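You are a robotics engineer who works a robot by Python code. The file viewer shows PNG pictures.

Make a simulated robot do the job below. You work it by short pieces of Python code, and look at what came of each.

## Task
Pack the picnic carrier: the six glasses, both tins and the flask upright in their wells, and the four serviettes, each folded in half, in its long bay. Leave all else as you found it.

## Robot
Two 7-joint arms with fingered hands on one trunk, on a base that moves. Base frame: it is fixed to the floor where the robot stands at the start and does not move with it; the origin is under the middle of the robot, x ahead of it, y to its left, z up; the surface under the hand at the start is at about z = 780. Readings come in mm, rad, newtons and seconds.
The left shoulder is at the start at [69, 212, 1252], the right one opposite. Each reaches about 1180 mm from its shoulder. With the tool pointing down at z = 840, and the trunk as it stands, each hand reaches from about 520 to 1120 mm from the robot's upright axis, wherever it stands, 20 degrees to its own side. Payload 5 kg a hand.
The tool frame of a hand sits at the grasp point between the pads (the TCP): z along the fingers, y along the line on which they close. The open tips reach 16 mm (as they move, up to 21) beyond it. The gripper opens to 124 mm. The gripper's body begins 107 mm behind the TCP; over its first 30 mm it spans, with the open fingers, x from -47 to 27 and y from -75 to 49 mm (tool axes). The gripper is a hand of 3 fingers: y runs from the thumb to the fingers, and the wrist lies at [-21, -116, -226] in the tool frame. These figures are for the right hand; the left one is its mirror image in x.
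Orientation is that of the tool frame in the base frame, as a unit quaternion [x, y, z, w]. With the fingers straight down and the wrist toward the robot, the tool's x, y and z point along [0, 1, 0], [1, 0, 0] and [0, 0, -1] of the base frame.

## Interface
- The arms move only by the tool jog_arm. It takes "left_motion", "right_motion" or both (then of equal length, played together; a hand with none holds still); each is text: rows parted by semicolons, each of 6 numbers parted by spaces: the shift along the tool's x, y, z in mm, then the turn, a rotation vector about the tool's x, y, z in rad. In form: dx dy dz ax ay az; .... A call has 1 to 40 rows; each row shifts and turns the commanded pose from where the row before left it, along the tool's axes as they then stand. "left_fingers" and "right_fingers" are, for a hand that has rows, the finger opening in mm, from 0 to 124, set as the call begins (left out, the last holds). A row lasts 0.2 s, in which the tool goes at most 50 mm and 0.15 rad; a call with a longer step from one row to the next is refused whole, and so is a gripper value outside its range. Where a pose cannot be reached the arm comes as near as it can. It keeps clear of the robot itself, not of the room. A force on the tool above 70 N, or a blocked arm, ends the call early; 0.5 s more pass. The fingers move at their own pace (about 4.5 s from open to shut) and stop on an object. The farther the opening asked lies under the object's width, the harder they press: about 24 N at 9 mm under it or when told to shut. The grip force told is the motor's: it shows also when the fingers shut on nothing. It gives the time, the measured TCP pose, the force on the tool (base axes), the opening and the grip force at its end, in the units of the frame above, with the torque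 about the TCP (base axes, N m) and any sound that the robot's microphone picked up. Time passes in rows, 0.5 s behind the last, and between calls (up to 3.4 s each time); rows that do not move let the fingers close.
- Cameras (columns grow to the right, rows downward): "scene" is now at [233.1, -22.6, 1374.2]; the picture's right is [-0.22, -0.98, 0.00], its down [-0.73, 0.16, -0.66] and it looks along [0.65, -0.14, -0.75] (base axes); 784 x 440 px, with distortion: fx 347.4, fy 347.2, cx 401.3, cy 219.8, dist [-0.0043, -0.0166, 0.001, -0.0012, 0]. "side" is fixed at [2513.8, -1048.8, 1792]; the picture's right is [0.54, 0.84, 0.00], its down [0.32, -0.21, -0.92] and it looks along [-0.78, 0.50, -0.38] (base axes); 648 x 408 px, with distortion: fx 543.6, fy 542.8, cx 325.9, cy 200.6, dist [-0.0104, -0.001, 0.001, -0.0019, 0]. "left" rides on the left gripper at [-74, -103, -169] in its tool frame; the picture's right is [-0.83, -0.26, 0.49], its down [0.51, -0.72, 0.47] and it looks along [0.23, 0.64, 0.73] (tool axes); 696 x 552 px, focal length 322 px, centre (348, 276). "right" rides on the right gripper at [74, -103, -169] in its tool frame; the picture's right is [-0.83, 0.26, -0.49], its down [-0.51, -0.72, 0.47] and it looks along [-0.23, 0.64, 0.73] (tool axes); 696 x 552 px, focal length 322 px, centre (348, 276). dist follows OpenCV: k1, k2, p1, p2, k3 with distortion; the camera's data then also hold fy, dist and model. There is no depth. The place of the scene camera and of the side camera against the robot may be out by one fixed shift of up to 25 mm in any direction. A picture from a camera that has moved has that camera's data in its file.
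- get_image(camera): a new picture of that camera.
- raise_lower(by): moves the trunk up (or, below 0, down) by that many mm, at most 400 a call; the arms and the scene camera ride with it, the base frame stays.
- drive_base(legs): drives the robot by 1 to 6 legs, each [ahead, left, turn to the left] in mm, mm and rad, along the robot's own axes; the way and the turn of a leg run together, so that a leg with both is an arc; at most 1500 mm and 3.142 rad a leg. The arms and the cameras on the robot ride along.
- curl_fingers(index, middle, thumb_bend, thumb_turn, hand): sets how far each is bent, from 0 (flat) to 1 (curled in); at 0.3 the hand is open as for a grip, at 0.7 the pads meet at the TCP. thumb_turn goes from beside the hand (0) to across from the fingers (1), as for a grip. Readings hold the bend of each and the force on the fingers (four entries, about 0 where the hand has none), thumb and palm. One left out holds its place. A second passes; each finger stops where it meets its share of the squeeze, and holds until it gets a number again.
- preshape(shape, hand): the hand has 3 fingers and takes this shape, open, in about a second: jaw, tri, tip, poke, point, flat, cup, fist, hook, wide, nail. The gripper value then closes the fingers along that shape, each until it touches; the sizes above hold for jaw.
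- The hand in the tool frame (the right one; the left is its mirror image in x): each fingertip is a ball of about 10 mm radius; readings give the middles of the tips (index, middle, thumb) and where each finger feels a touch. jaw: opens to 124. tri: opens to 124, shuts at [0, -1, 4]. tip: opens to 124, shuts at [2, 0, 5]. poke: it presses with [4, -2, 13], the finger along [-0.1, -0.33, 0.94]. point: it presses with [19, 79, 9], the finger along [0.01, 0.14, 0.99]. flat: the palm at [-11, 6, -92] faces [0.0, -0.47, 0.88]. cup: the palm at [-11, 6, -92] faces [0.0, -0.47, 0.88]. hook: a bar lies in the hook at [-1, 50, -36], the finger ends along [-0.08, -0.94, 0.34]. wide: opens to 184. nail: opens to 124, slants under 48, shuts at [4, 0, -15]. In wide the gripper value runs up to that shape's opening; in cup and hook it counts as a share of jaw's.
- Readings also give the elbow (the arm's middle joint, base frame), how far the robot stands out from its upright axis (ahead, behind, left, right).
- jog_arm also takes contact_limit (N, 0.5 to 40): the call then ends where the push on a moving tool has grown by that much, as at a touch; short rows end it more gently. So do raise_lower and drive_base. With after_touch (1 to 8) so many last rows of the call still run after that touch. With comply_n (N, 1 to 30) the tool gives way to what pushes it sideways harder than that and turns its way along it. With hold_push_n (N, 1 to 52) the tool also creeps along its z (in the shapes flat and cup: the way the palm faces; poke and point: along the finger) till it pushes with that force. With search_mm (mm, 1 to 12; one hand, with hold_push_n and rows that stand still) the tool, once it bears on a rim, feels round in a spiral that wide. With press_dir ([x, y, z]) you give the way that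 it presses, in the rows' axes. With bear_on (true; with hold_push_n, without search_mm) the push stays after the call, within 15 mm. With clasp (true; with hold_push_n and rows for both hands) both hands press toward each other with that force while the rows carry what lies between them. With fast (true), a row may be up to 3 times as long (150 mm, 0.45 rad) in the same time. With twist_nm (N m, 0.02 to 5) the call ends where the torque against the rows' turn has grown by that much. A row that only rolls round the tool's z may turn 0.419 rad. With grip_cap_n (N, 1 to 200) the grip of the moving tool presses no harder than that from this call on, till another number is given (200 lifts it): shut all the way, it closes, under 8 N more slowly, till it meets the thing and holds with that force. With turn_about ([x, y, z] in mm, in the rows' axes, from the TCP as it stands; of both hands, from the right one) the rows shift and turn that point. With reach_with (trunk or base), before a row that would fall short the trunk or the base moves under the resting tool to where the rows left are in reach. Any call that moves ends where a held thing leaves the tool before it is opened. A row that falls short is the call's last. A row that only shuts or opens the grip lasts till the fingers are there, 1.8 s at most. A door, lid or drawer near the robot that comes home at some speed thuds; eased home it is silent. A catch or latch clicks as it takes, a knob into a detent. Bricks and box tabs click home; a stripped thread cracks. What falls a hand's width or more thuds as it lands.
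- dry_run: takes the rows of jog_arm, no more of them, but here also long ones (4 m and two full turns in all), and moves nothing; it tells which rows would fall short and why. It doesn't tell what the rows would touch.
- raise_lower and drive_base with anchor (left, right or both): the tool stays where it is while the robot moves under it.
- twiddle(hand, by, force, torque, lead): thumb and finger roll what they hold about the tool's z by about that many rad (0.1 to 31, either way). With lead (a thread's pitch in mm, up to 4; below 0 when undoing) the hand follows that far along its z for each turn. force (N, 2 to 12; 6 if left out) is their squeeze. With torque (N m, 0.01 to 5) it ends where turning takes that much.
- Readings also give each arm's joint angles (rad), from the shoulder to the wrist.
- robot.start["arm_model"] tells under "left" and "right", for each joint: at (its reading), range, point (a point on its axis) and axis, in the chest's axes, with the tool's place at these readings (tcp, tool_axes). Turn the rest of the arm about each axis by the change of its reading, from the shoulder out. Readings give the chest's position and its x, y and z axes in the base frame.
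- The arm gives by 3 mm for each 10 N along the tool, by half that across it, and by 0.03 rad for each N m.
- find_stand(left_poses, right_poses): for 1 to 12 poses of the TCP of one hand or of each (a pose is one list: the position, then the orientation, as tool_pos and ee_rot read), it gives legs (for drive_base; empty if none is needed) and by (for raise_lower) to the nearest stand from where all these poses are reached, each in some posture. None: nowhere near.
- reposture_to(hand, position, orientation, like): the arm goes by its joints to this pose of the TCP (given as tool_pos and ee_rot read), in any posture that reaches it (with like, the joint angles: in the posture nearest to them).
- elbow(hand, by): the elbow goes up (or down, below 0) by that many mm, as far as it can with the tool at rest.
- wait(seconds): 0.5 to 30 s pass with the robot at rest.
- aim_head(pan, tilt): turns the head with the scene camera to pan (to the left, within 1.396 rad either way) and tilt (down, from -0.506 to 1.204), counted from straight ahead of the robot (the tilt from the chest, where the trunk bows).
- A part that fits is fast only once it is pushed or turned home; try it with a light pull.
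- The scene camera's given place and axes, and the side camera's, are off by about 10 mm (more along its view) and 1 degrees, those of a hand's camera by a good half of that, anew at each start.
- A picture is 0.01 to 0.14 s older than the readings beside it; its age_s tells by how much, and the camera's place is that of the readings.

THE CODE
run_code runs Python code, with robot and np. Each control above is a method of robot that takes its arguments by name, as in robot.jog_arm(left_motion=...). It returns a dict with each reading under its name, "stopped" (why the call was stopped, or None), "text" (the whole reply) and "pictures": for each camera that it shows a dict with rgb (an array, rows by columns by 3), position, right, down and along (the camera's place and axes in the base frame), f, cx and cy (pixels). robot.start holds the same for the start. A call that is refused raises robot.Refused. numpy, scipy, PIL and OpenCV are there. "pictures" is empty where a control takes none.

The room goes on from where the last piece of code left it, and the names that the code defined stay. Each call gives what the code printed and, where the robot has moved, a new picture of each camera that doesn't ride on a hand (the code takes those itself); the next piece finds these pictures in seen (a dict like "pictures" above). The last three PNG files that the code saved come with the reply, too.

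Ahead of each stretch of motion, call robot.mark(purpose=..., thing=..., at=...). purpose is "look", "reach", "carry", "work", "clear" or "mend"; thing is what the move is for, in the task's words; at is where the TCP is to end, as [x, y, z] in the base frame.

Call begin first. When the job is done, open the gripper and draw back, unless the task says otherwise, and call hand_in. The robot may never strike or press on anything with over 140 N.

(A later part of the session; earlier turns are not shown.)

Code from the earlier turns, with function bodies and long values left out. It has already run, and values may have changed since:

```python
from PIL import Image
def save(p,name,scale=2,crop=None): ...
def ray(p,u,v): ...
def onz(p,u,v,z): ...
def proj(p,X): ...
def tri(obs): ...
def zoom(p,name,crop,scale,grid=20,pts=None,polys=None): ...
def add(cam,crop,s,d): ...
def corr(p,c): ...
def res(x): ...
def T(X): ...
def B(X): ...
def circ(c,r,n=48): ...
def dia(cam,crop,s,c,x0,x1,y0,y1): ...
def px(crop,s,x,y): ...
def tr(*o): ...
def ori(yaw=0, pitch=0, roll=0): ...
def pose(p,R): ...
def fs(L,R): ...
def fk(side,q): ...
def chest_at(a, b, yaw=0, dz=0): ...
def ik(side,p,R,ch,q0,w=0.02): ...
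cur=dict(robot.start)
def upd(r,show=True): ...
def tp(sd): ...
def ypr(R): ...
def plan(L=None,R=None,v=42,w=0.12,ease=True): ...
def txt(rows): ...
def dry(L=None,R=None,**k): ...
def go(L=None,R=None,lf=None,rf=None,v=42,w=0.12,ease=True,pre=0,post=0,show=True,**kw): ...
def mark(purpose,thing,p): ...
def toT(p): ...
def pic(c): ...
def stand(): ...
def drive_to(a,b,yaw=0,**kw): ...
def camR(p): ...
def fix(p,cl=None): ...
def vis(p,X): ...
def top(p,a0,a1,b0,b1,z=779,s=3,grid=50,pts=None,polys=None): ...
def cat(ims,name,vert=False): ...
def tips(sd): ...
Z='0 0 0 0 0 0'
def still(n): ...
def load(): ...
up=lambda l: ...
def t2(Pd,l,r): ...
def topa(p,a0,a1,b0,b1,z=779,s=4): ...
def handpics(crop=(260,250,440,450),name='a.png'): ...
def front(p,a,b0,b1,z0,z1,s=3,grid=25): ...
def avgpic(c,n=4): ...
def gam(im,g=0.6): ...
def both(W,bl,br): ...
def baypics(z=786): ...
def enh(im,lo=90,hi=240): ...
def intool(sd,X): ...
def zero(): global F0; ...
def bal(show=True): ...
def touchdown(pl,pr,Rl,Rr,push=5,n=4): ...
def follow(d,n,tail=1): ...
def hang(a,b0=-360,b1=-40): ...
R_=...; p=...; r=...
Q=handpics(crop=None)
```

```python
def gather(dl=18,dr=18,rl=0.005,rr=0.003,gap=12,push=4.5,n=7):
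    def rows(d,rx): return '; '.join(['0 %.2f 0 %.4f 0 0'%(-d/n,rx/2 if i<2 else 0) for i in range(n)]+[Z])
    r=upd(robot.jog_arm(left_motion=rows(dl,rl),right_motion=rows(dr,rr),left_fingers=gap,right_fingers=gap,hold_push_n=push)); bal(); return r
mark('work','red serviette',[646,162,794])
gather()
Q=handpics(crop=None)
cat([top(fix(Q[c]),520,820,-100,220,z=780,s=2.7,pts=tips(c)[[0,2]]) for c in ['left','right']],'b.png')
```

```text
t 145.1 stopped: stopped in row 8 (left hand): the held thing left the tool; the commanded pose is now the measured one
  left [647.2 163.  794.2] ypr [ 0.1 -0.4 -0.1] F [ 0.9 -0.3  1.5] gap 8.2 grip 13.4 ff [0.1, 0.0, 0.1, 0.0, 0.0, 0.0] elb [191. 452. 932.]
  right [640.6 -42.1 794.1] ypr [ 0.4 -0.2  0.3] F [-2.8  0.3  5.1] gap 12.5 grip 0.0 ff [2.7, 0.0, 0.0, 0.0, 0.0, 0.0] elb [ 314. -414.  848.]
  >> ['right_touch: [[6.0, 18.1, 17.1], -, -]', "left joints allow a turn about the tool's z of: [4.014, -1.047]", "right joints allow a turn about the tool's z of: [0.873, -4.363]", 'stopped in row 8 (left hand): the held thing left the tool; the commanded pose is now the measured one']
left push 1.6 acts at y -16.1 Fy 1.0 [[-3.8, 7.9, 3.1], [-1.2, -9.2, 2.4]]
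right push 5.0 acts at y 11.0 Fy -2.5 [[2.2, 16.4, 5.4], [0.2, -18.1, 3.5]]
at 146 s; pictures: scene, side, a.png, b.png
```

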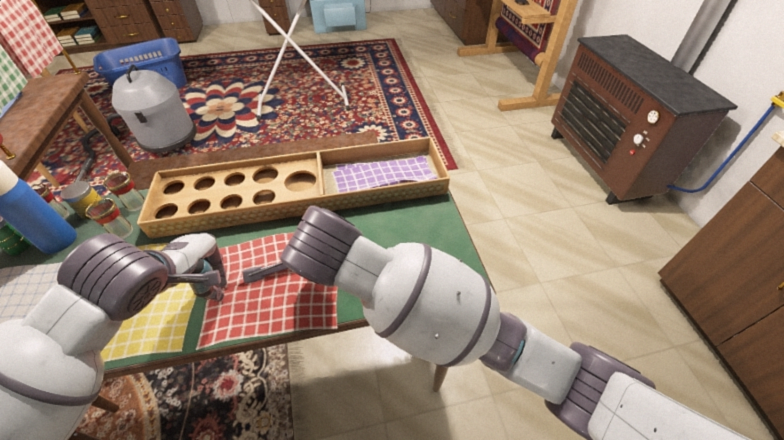

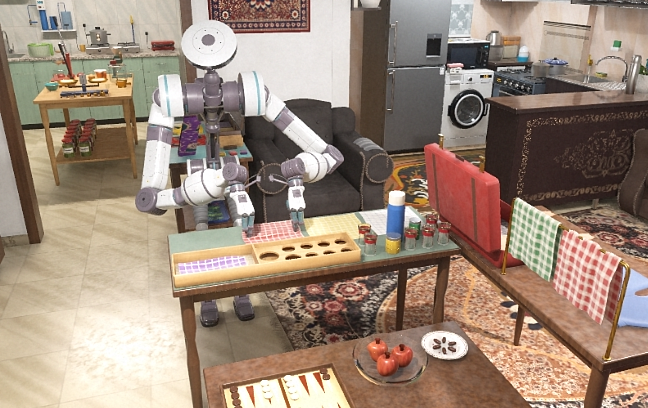

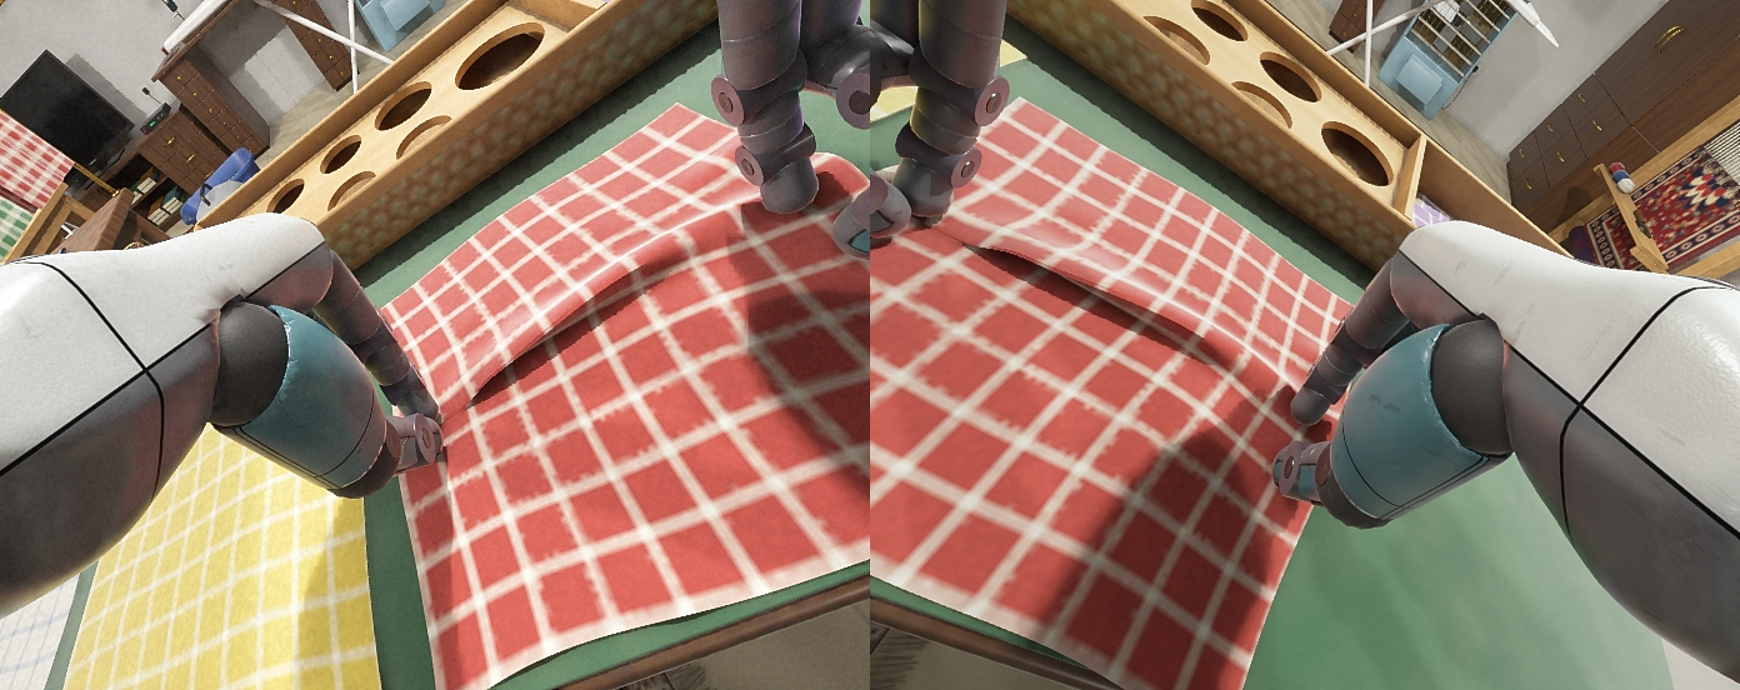

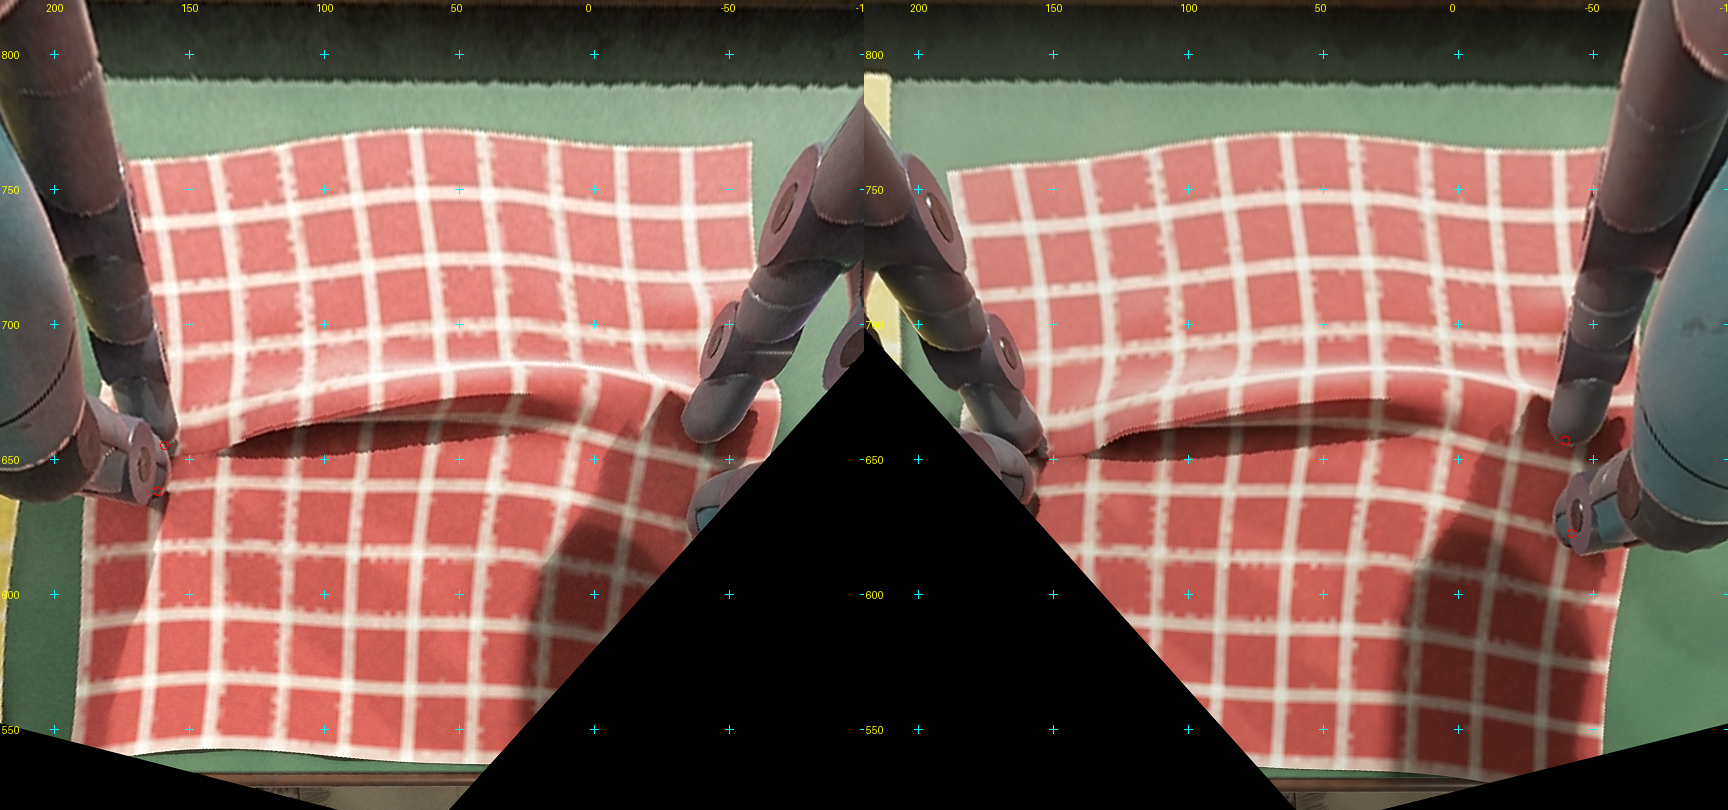

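```python
Q={c:avgpic(c,3) for c in ['left','right']}
def cr(p,box,s): return gam(Image.fromarray(p['rgb']).crop(box).resize((int((box[2]-box[0])*s),int((box[3]-box[1])*s)),Image.BICUBIC))
cat([cr(Q['right'],(0,100,170,250),5),cr(Q['left'],(526,90,696,240),5)],'a.png')
cat([cr(Q['left'],(280,270,450,420),5),cr(Q['right'],(246,270,416,420),5)],'b.png')
r=robot.get_image(camera='scene')
for k in ['left_fingertips','right_fingertips','left_gripper_gap','left_grip_force']: print(k,r.get(k))
print([k for k in cur.keys()])
print(cur['text'][:2500])
```

```text
left_fingertips None
right_fingertips None
left_gripper_gap None
left_grip_force None
['stopped', 'text', 'clock', 'left_tool_pos', 'left_ee_rot', 'left_contact_force', 'left_ft_torque', 'left_finger_gap', 'left_grip_force', 'left_shape', 'left_bend', 'left_finger forces', 'left_fingertips', 'left_joint angles', 'left_elbow', 'right_tool_pos', 'right_ee_rot', 'right_contact_force', 'right_ft_torque', 'right_finger_gap', 'right_grip_force', 'right_shape', 'right_bend', 'right_finger forces', 'right_fingertips', 'right_joint angles', 'right_elbow', 'trunk travel left (down, up)', 'robot x, y, heading', 'stands out', 'chest position', 'chest axes', 'head pan, tilt', 'pictures', 'arm_model', "left joints allow a turn about the tool's z of", "right joints allow a turn about the tool's z of", 'left_mean force', 'left_touch', 'right_mean force', 'right_touch', 'stopped in row 8 (left hand)', 'stopped in row 5 (right hand)', 'stopped in row 3 (left hand)', 'stopped in row 3 (right hand)', 'stopped in row 4 (left hand)']
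clock: 145.1
left_tool_pos: [667.3, -13.1, 794.2]
left_ee_rot: [0.794, 0.608, -0.003, -0.002]
left_contact_force: [0.8, -0.5, 1.5]
left_ft_torque: [0.03, -0.02, 0.03]
left_finger_gap: 8.2
left_grip_force: 13.4
left_shape: tip
left_bend: [0.71, 0.95, 0.68, 1.0]
left_finger forces: [0.1, 0.0, 0.1, 0.0, 0.0, 0.0]
left_fingertips: [[-3.8, 7.9, 3.1], [12.8, -4.2, -60.8], [-1.2, -9.2, 2.4]]
left_joint angles: [0.703, 0.819, -0.476, 2.114, 0.454, -1.339, 0.728]
left_elbow: [303.8, 386.1, 932.1]
right_tool_pos: [606.9, -209.3, 794.1]
right_ee_rot: [0.793, 0.61, 0.001, -0.003]
right_contact_force: [-2.6, 1.0, 5.1]
right_ft_torque: [-0.02, -0.04, 0.0]
right_finger_gap: 12.5
right_grip_force: 0.0
right_shape: tip
right_bend: [0.65, 0.93, 0.67, 1.0]
right_finger forces: [2.7, 0.0, 0.0, 0.0, 0.0, 0.0]
right_fingertips: [[2.2, 16.4, 5.4], [-13.0, -4.4, -56.7], [0.2, -18.1, 3.5]]
right_touch: [[6.0, 18.1, 17.1], -, -]
right_joint angles: [0.934, 0.279, -0.874, 1.993, 0.054, -1.669, 0.909]
right_elbow: [193.9, -482.0, 847.9]
left joints allow a turn about the tool's z of: [4.014, -1.047]
right joints allow a turn about the tool's z of: [0.873, -4.363]
trunk travel left (down, up): [-446.0, 118.0]
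robot x, y, heading: [-14.5, -93.5, -0.266]
stands out: [690.0, 260.0, 650.0, 400.0]
chest position: [31.5, -109.6, 1261.2]
chest axes: [[0.8668, -0.2358, -0.4393], [0.2625, 0.9649, 0.0], [0.4239, -0.1154, 0.8983]]
head pan, tilt: [-0.218, 0.848]
stopped in row 8 (left hand): the held thing left the tool; the commanded pose is now the measured one
at 146 s; pictures: a.png, b.png
```

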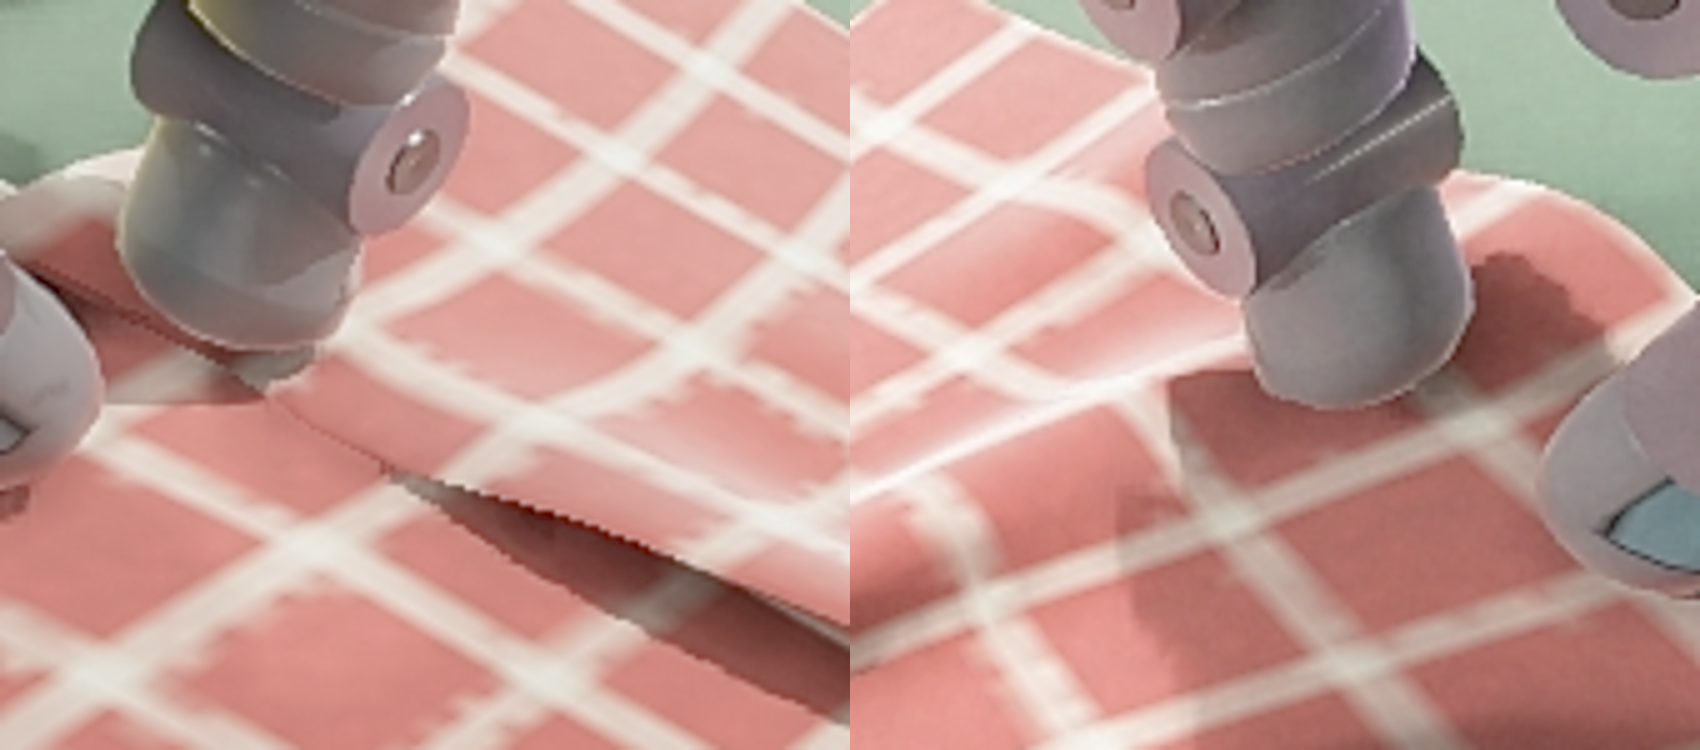

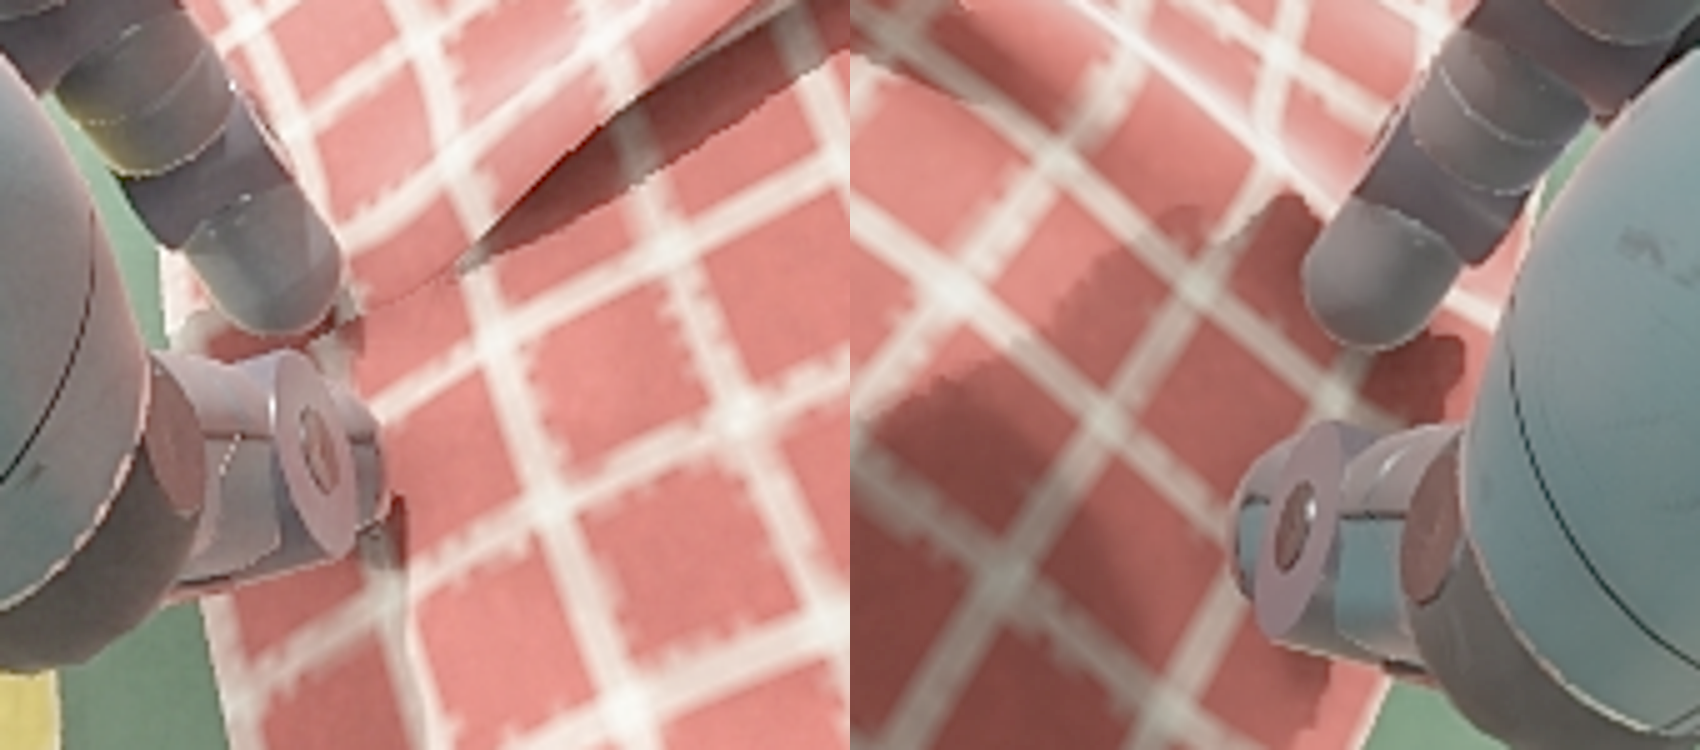

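```python
mark('mend','red serviette',[650,162,794])
upd(robot.jog_arm(left_motion=up([6,7]),right_motion=up([6,7])),False)
r=go(L=[([650,162,808],ori(0,0.1))],R=[([646.5,-42,808],ori(0,0.2))],v=1.5,lf=41,rf=62,post=3,show=False)
o=touchdown([650,162,798],[646.5,-42,798],ori(0,0.1),ori(0,0.3))
Q=handpics(crop=None)
cat([top(fix(Q[c]),520,820,-100,220,z=780,s=2.7,pts=tips(c)[[0,2]]) for c in ['left','right']],'b.png')
```

```text
t 150.1 stopped: None
  left [650.  162.  795.3] ypr [0.1 0.2 0.3] F [0.1 1.1 5.6] gap 39.8 grip 0.1 ff [2.1, 0.0, 0.0, 0.0, 3.8, 0.1] elb [193. 451. 930.]
  right [646.  -42.9 793.4] ypr [-0.   0.2 -0.1] F [-0.1 -0.8  6.5] gap 62.0 grip 0.0 ff [0.1, 0.0, 0.1, 0.0, 2.3, 0.0] elb [ 315. -410.  848.]
  >> ['left_mean force: [0.37, 0.44, 3.16]', 'left_touch: [[-4.3, 32.8, 16.8], -, [-3.9, -36.1, 16.1]]', 'right_mean force: [-0.08, -0.13, 2.59]', 'right_touch: [-, -, [5.2, -47.2, 15.7]]', "left joints allow a turn about the tool's z of: [4.014, -1.047]", "right joints allow a turn about the tool's z of: [0.873, -4.363]"]
left push 5.4 acts at y -9.0 Fy -0.0 [[-0.4, 30.4, 4.7], [-0.4, -30.9, 4.2]]
right push 6.1 acts at y -31.3 Fy 0.1 [[-0.6, 41.9, 5.4], [-0.2, -41.7, 3.5]]
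at 150 s; pictures: scene, side, a.png, b.png
```

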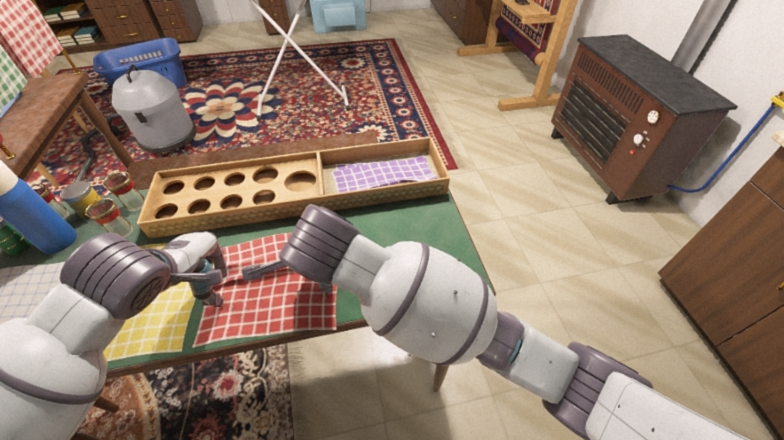

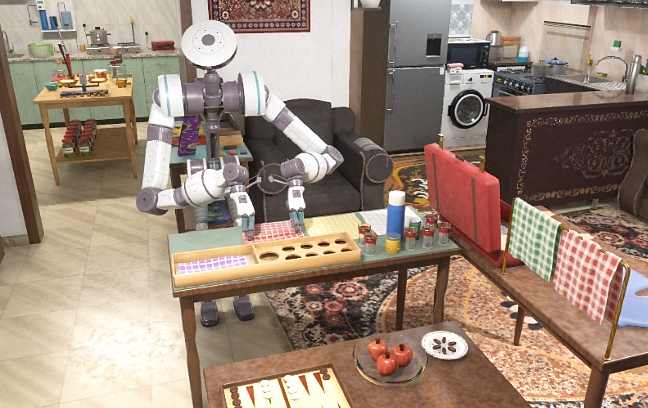

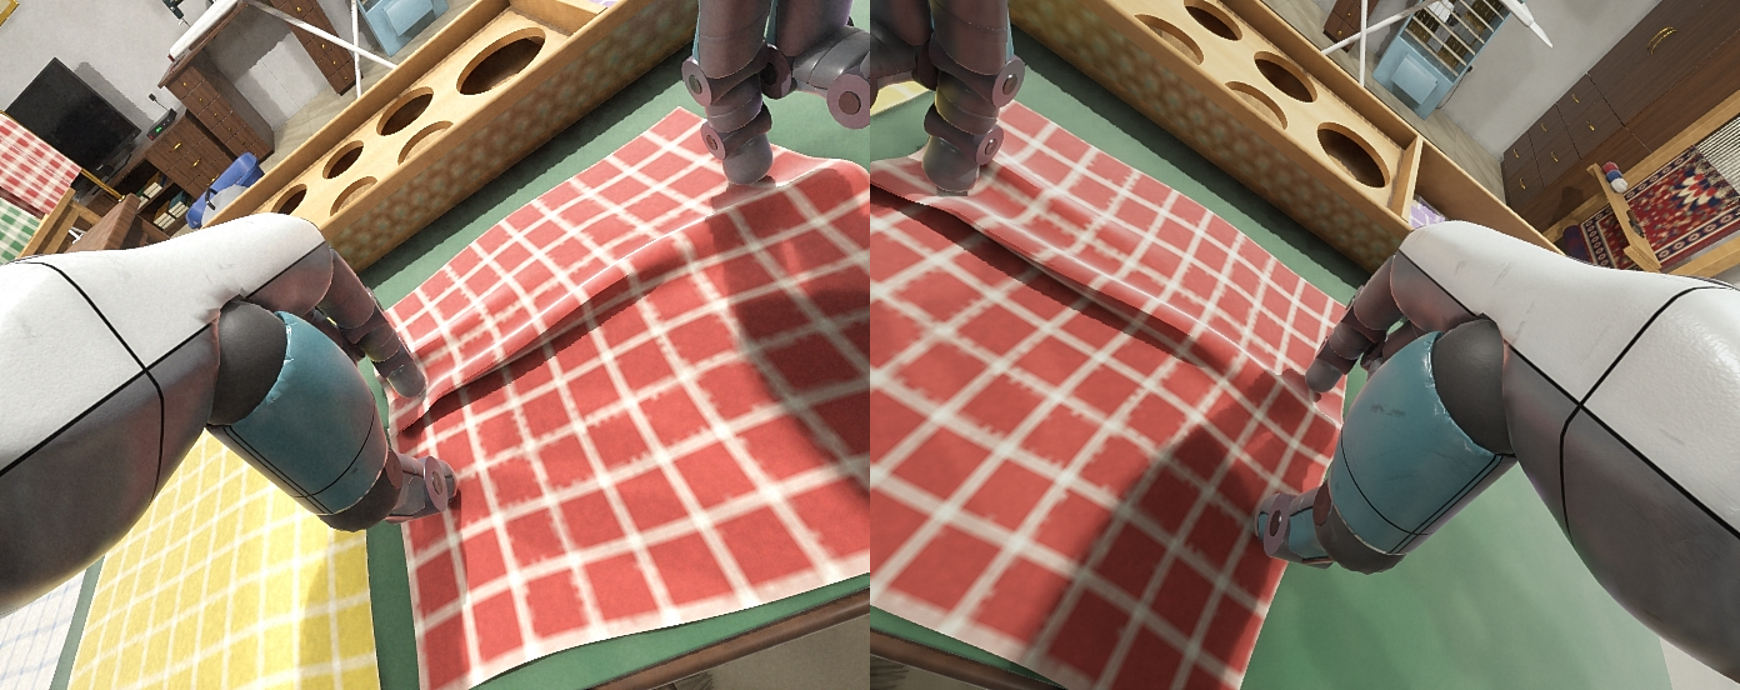

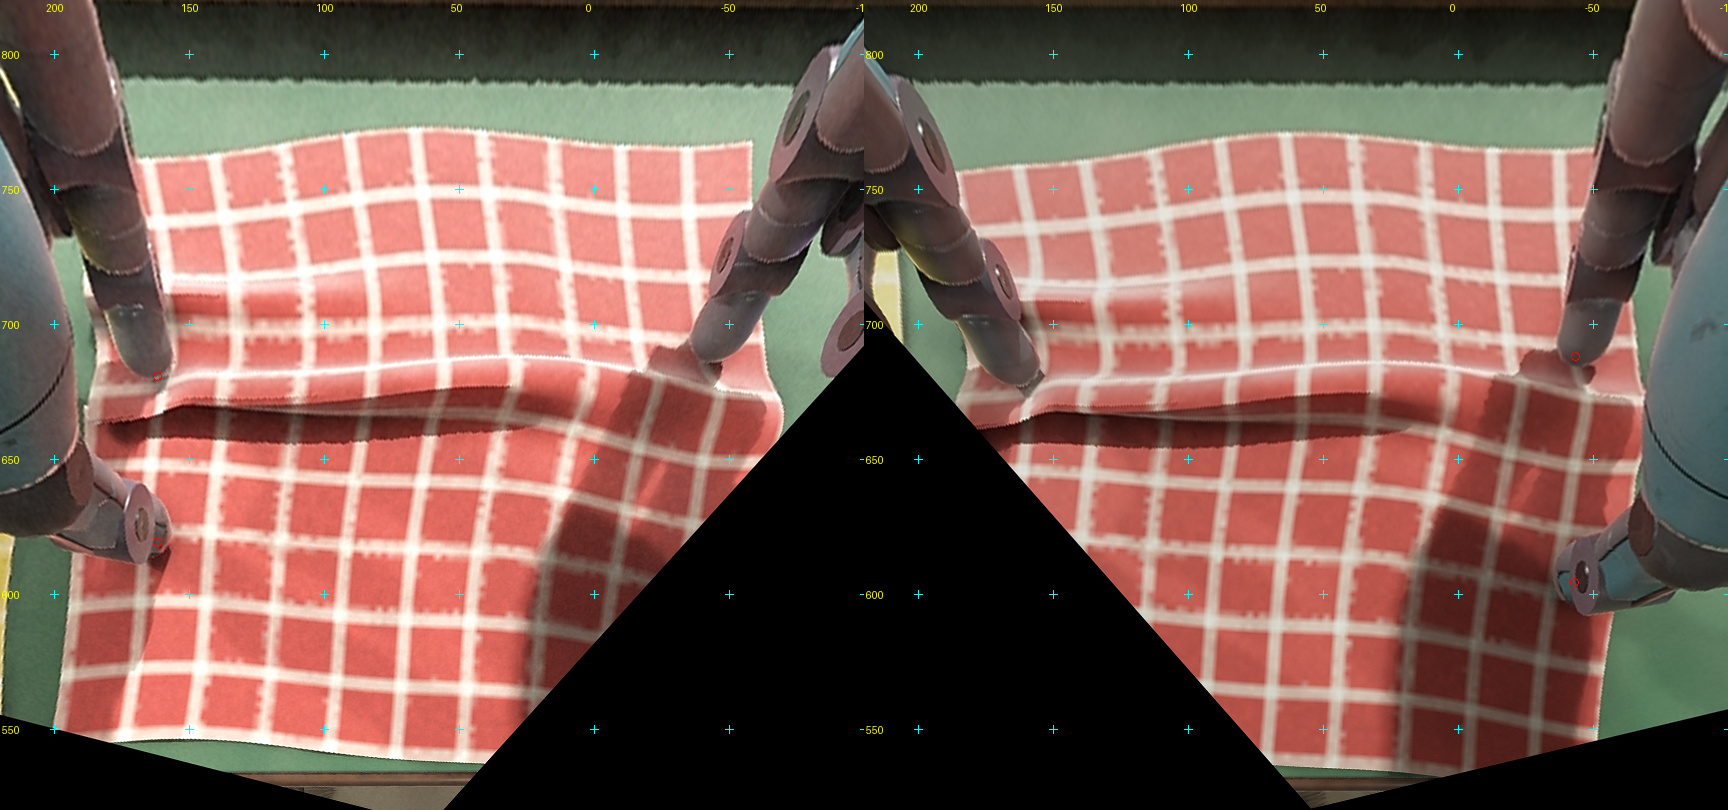

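```python
def rws(ds,rx=()): return '; '.join('0 %.2f 0 %.4f 0 0'%(d,rx[i] if i<len(rx) else 0) for i,d in enumerate(ds))
mark('work','red serviette',[660,162,794])
r=upd(robot.jog_arm(left_motion=rws([2.7]*3+[0]*4),right_motion=rws([2.4]*7),left_fingers=24,right_fingers=24,hold_push_n=4.5)); bal()
Q=handpics(crop=None)
cat([top(fix(Q[c]),520,820,-100,220,z=780,s=2.7,pts=tips(c)[[0,2]]) for c in ['left','right']],'b.png')
```

```text
t 152.0 stopped: None
  left [658.2 161.5 794.6] ypr [0.1 0.2 0.1] F [-0.1 -1.   6.3] gap 14.4 grip 0.9 ff [2.1, 0.0, 0.0, 0.0, 3.9, 0.0] elb [198. 447. 928.]
  right [663.2 -42.6 792. ] ypr [-0.1  0.5 -0.4] F [-0.5  0.5  3.6] gap 14.0 grip 3.1 ff [1.0, 0.0, 0.0, 0.1, 0.1, 0.0] elb [ 322. -406.  851.]
  >> ['left_touch: [[-6.6, 13.7, 15.6], -, [-5.0, -20.5, 16.1]]', 'right_touch: [[8.4, 8.6, 15.3], -, -]', "left joints allow a turn about the tool's z of: [4.014, -0.873]", "right joints allow a turn about the tool's z of: [1.047, -4.189]"]
left push 6.1 acts at y -6.8 Fy -0.3 [[-2.7, 12.2, 4.3], [-0.8, -15.7, 3.1]]
right push 3.2 acts at y -2.1 Fy -0.3 [[4.3, 7.3, 2.6], [0.6, -13.3, 1.5]]
at 152 s; pictures: scene, side, a.png, b.png
```

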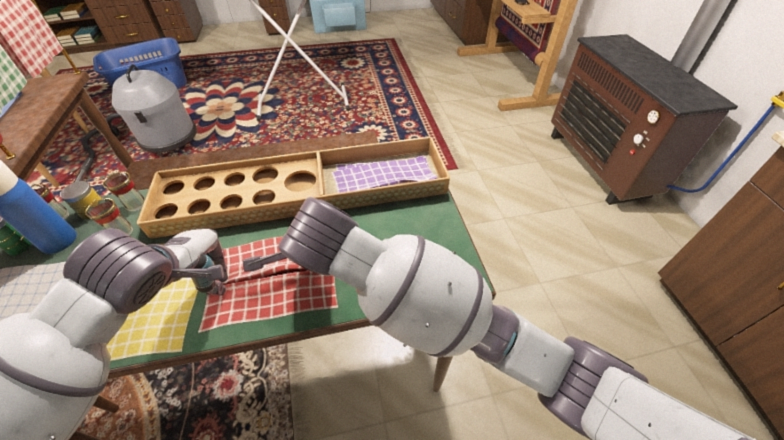

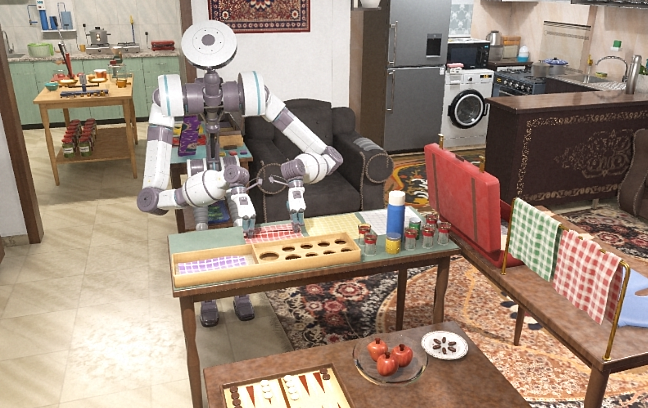

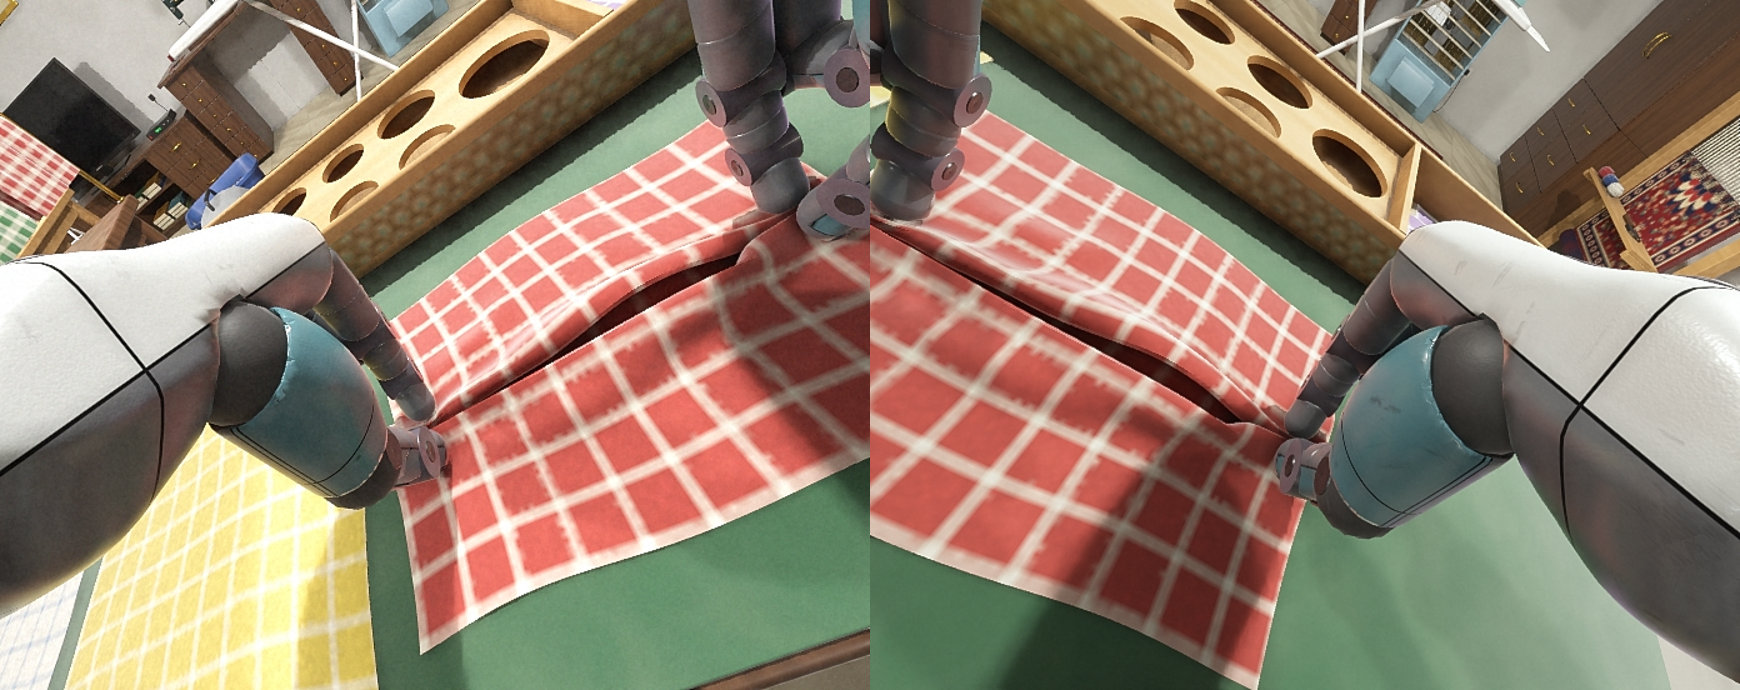

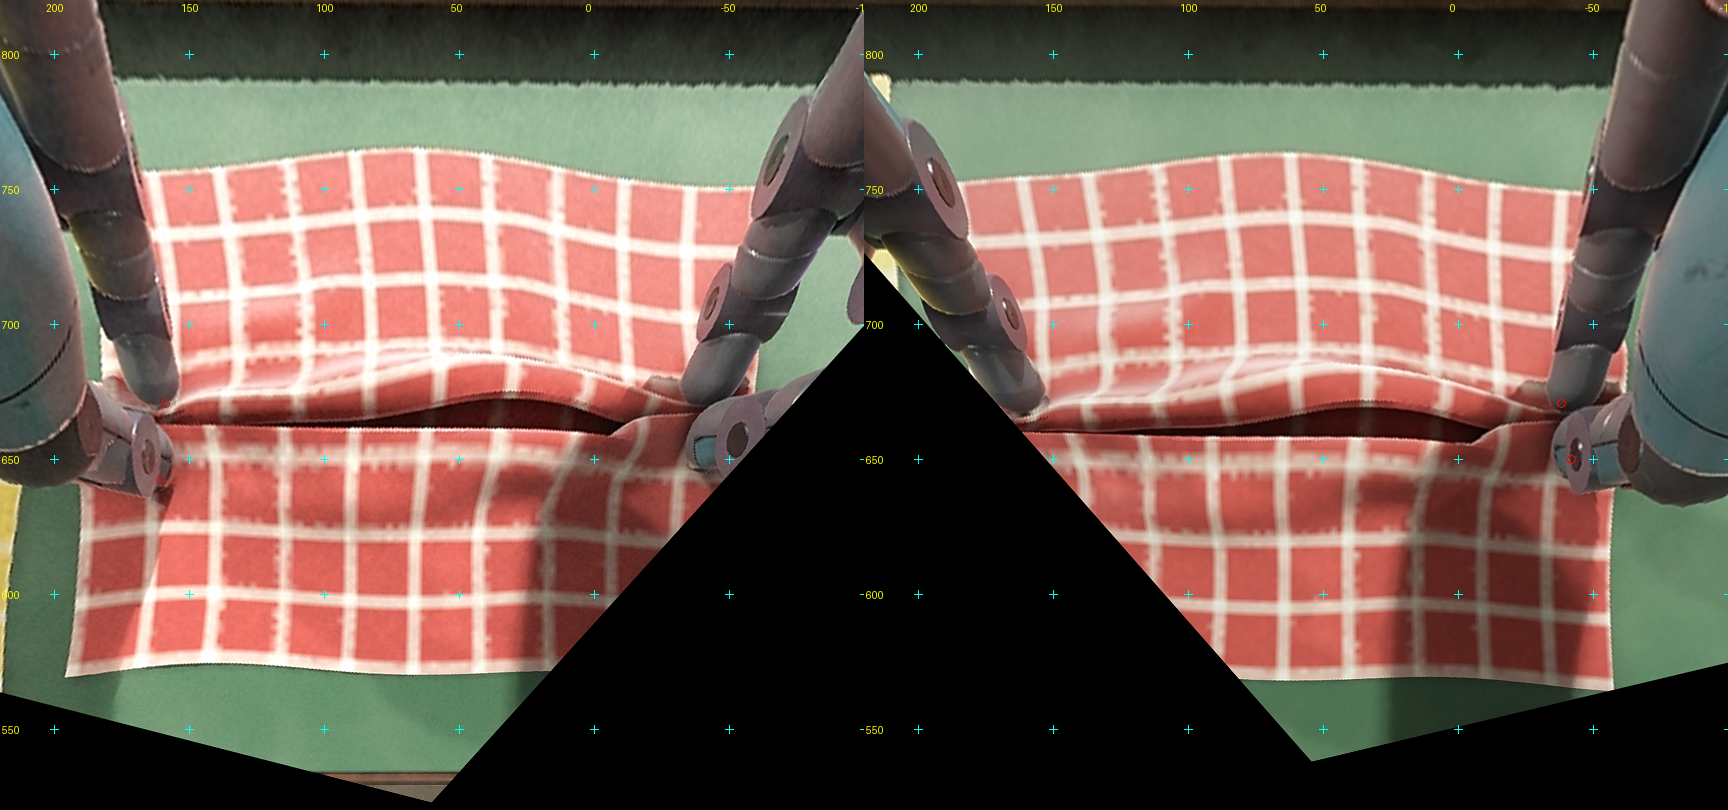

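```python
mark('mend','red serviette',[657,162,795])
r=upd(robot.jog_arm(left_motion=rws([-2.2]*6+[0]),left_fingers=42,hold_push_n=4)); bal()
Q=handpics(crop=None)
cat([top(fix(Q[c]),520,820,-100,220,z=780,s=2.7,pts=tips(c)[[0,2]]) for c in ['left','right']],'b.png')
```

```text
t 154.0 stopped: None
  left [644.5 162.3 793.9] ypr [0.1 0.2 0.3] F [ 0.3 -0.1 -0.1] gap 25.7 grip 0.0 ff [0.1, 0.0, 0.1, 0.1, 0.1, 0.0] elb [189. 453. 930.]
  right [664.  -42.5 793.9] ypr [-0.1  0.5 -0.3] F [-0.5 -0.4  6.4] gap 3.9 grip 0.6 ff [5.1, 0.1, 0.1, 0.0, 0.0, 0.0] elb [ 322. -406.  851.]
  >> ['right_touch: [[7.6, 10.0, 17.0], -, -]', "left joints allow a turn about the tool's z of: [4.014, -0.873]"]
left push -0.3 acts at y -53.8 Fy 0.1 [[-3.6, 16.9, 2.6], [-1.0, -14.2, 1.1]]
right push 6.0 acts at y 14.2 Fy -0.3 [[3.7, 6.8, 5.1], [-0.1, -14.6, 3.9]]
at 155 s; pictures: scene, side, a.png, b.png
```

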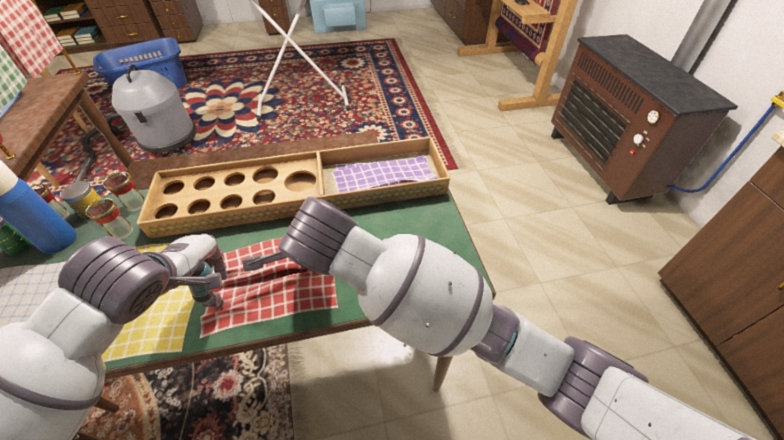

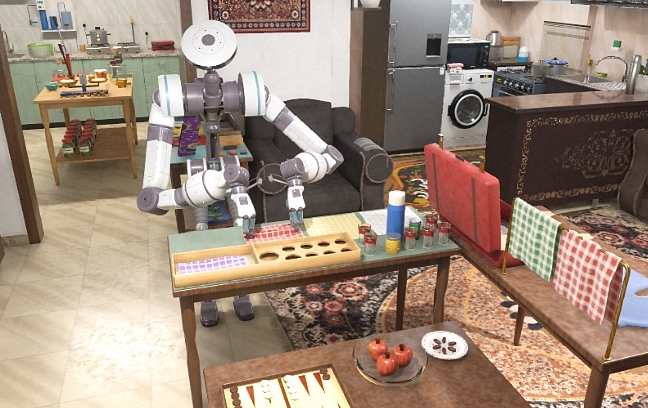

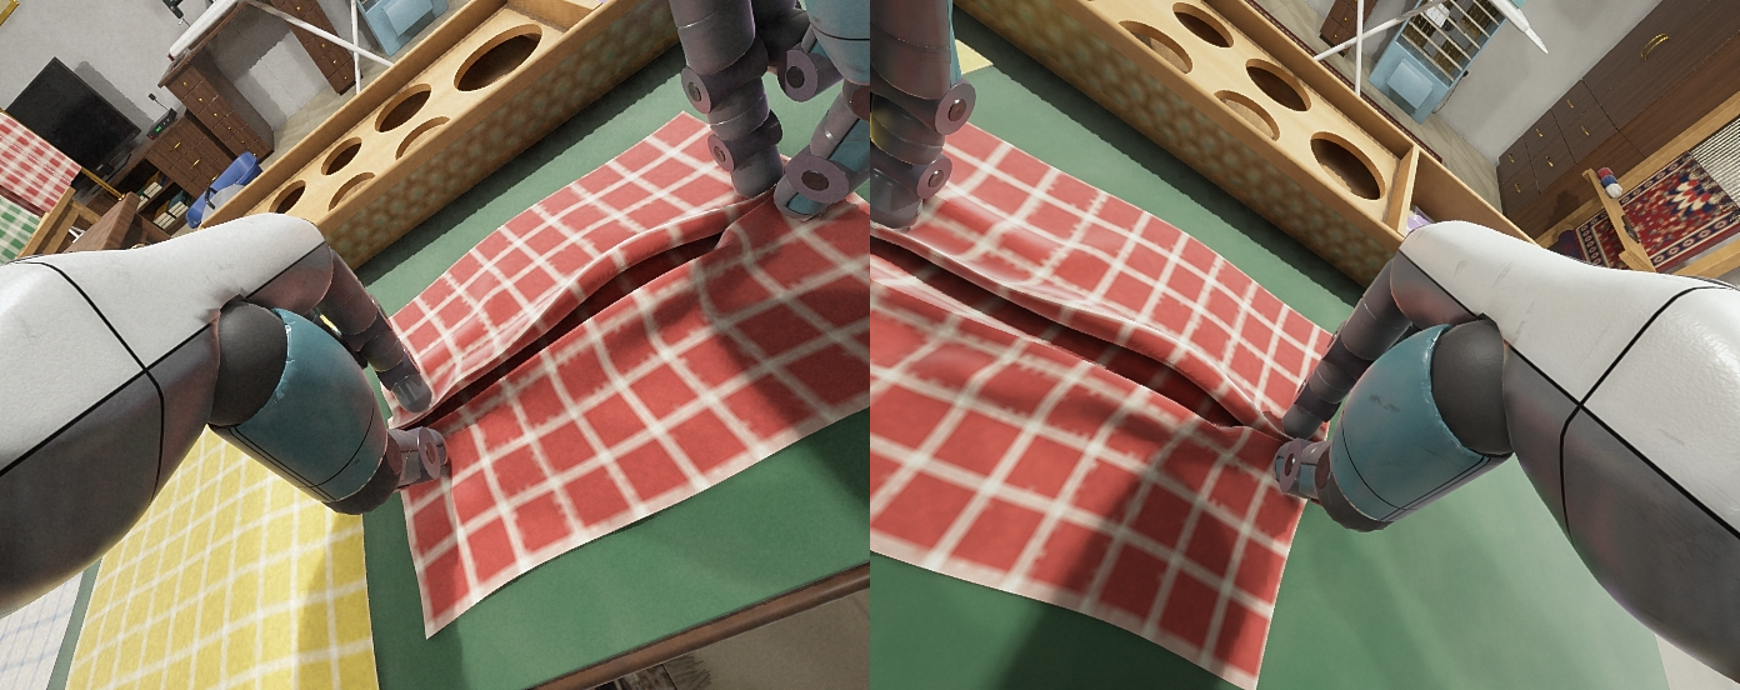

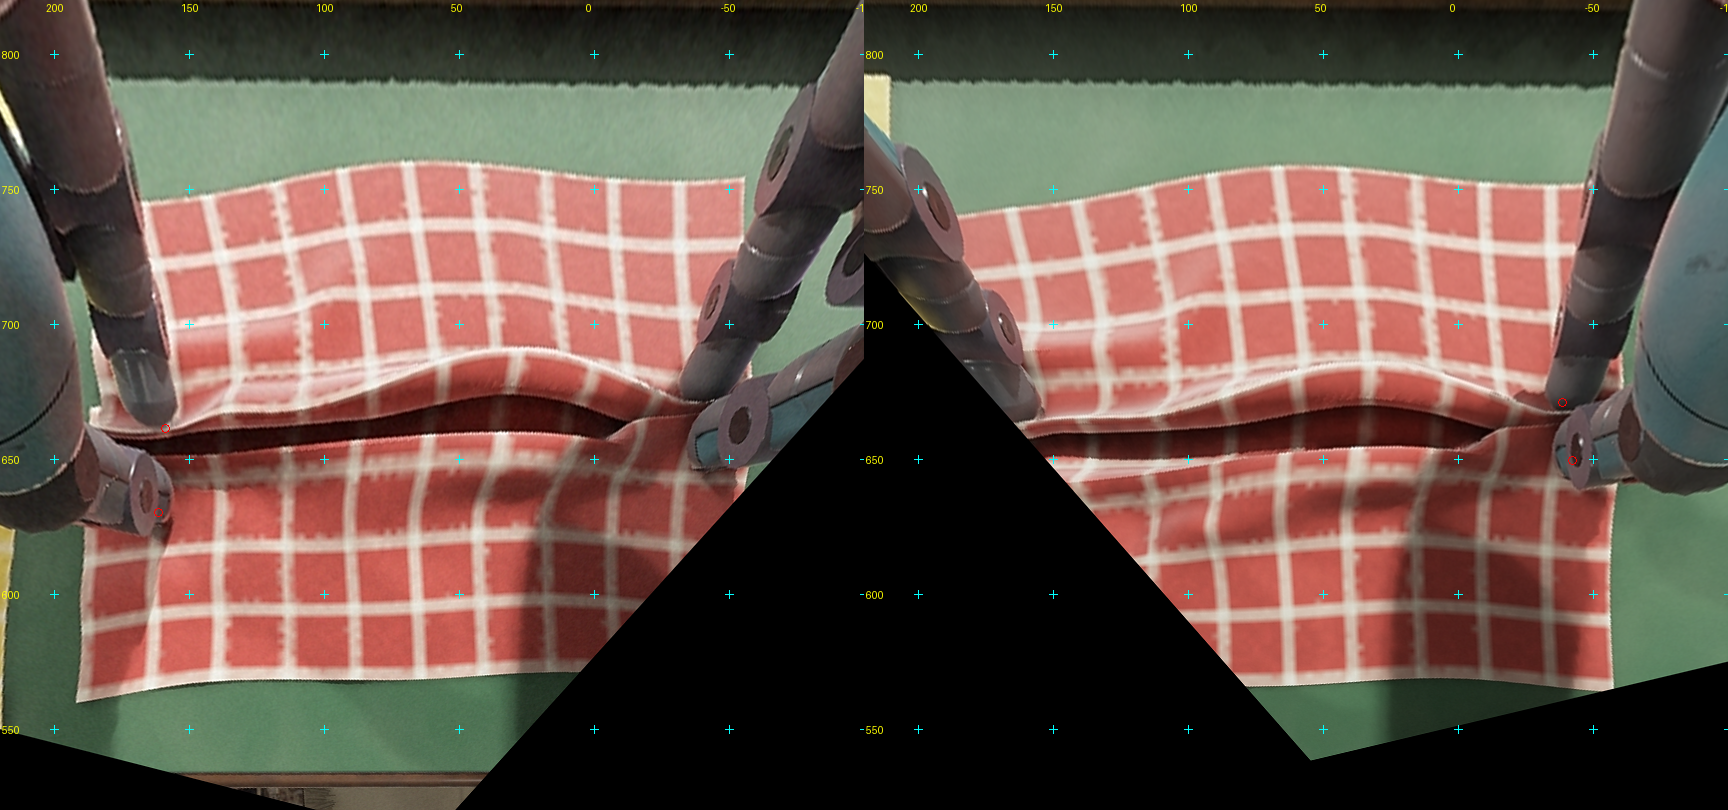

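```python
r=upd(robot.wait(seconds=0.5)); bal()
print(cur['left_bend'],cur['right_bend'])
Q={c:avgpic(c,3) for c in ['left','right']}
cat([cr(Q['right'],(0,100,170,250),5),cr(Q['left'],(526,90,696,240),5)],'a.png')
cat([cr(Q['left'],(280,270,450,420),5),cr(Q['right'],(246,270,416,420),5)],'b.png')
```

```text
t 155.4 stopped: None
  left [644.3 161.9 795.6] ypr [ 0.1 -0.   0.2] F [-0.1 -0.8  4. ] gap 46.8 grip 0.0 ff [0.0, 0.0, 0.0, 0.0, 1.2, 0.0] elb [190. 452. 930.]
  right [663.8 -42.5 793.9] ypr [-0.2  0.8 -0.3] F [0.  0.  6.4] gap 3.9 grip 0.5 ff [5.0, 0.0, 0.0, 0.0, 0.0, 0.0] elb [ 322. -406.  851.]
  >> ['left_mean force: [0.06, -0.75, 3.44]', 'left_touch: [-, -, [-4.9, -39.7, 16.9]]', 'right_mean force: [-0.23, -0.07, 6.26]', 'right_touch: [[7.8, 11.1, 17.1], -, -]']
left push 3.8 acts at y -54.8 Fy -0.3 [[0.0, 33.0, 5.2], [-1.1, -35.8, 4.4]]
right push 6.0 acts at y 9.6 Fy 0.3 [[3.7, 6.8, 5.1], [-0.1, -14.6, 3.9]]
[0.54, 0.93, 0.55, 1.0] [0.7, 0.94, 0.66, 1.0]
at 156 s; pictures: scene, side, a.png, b.png
```

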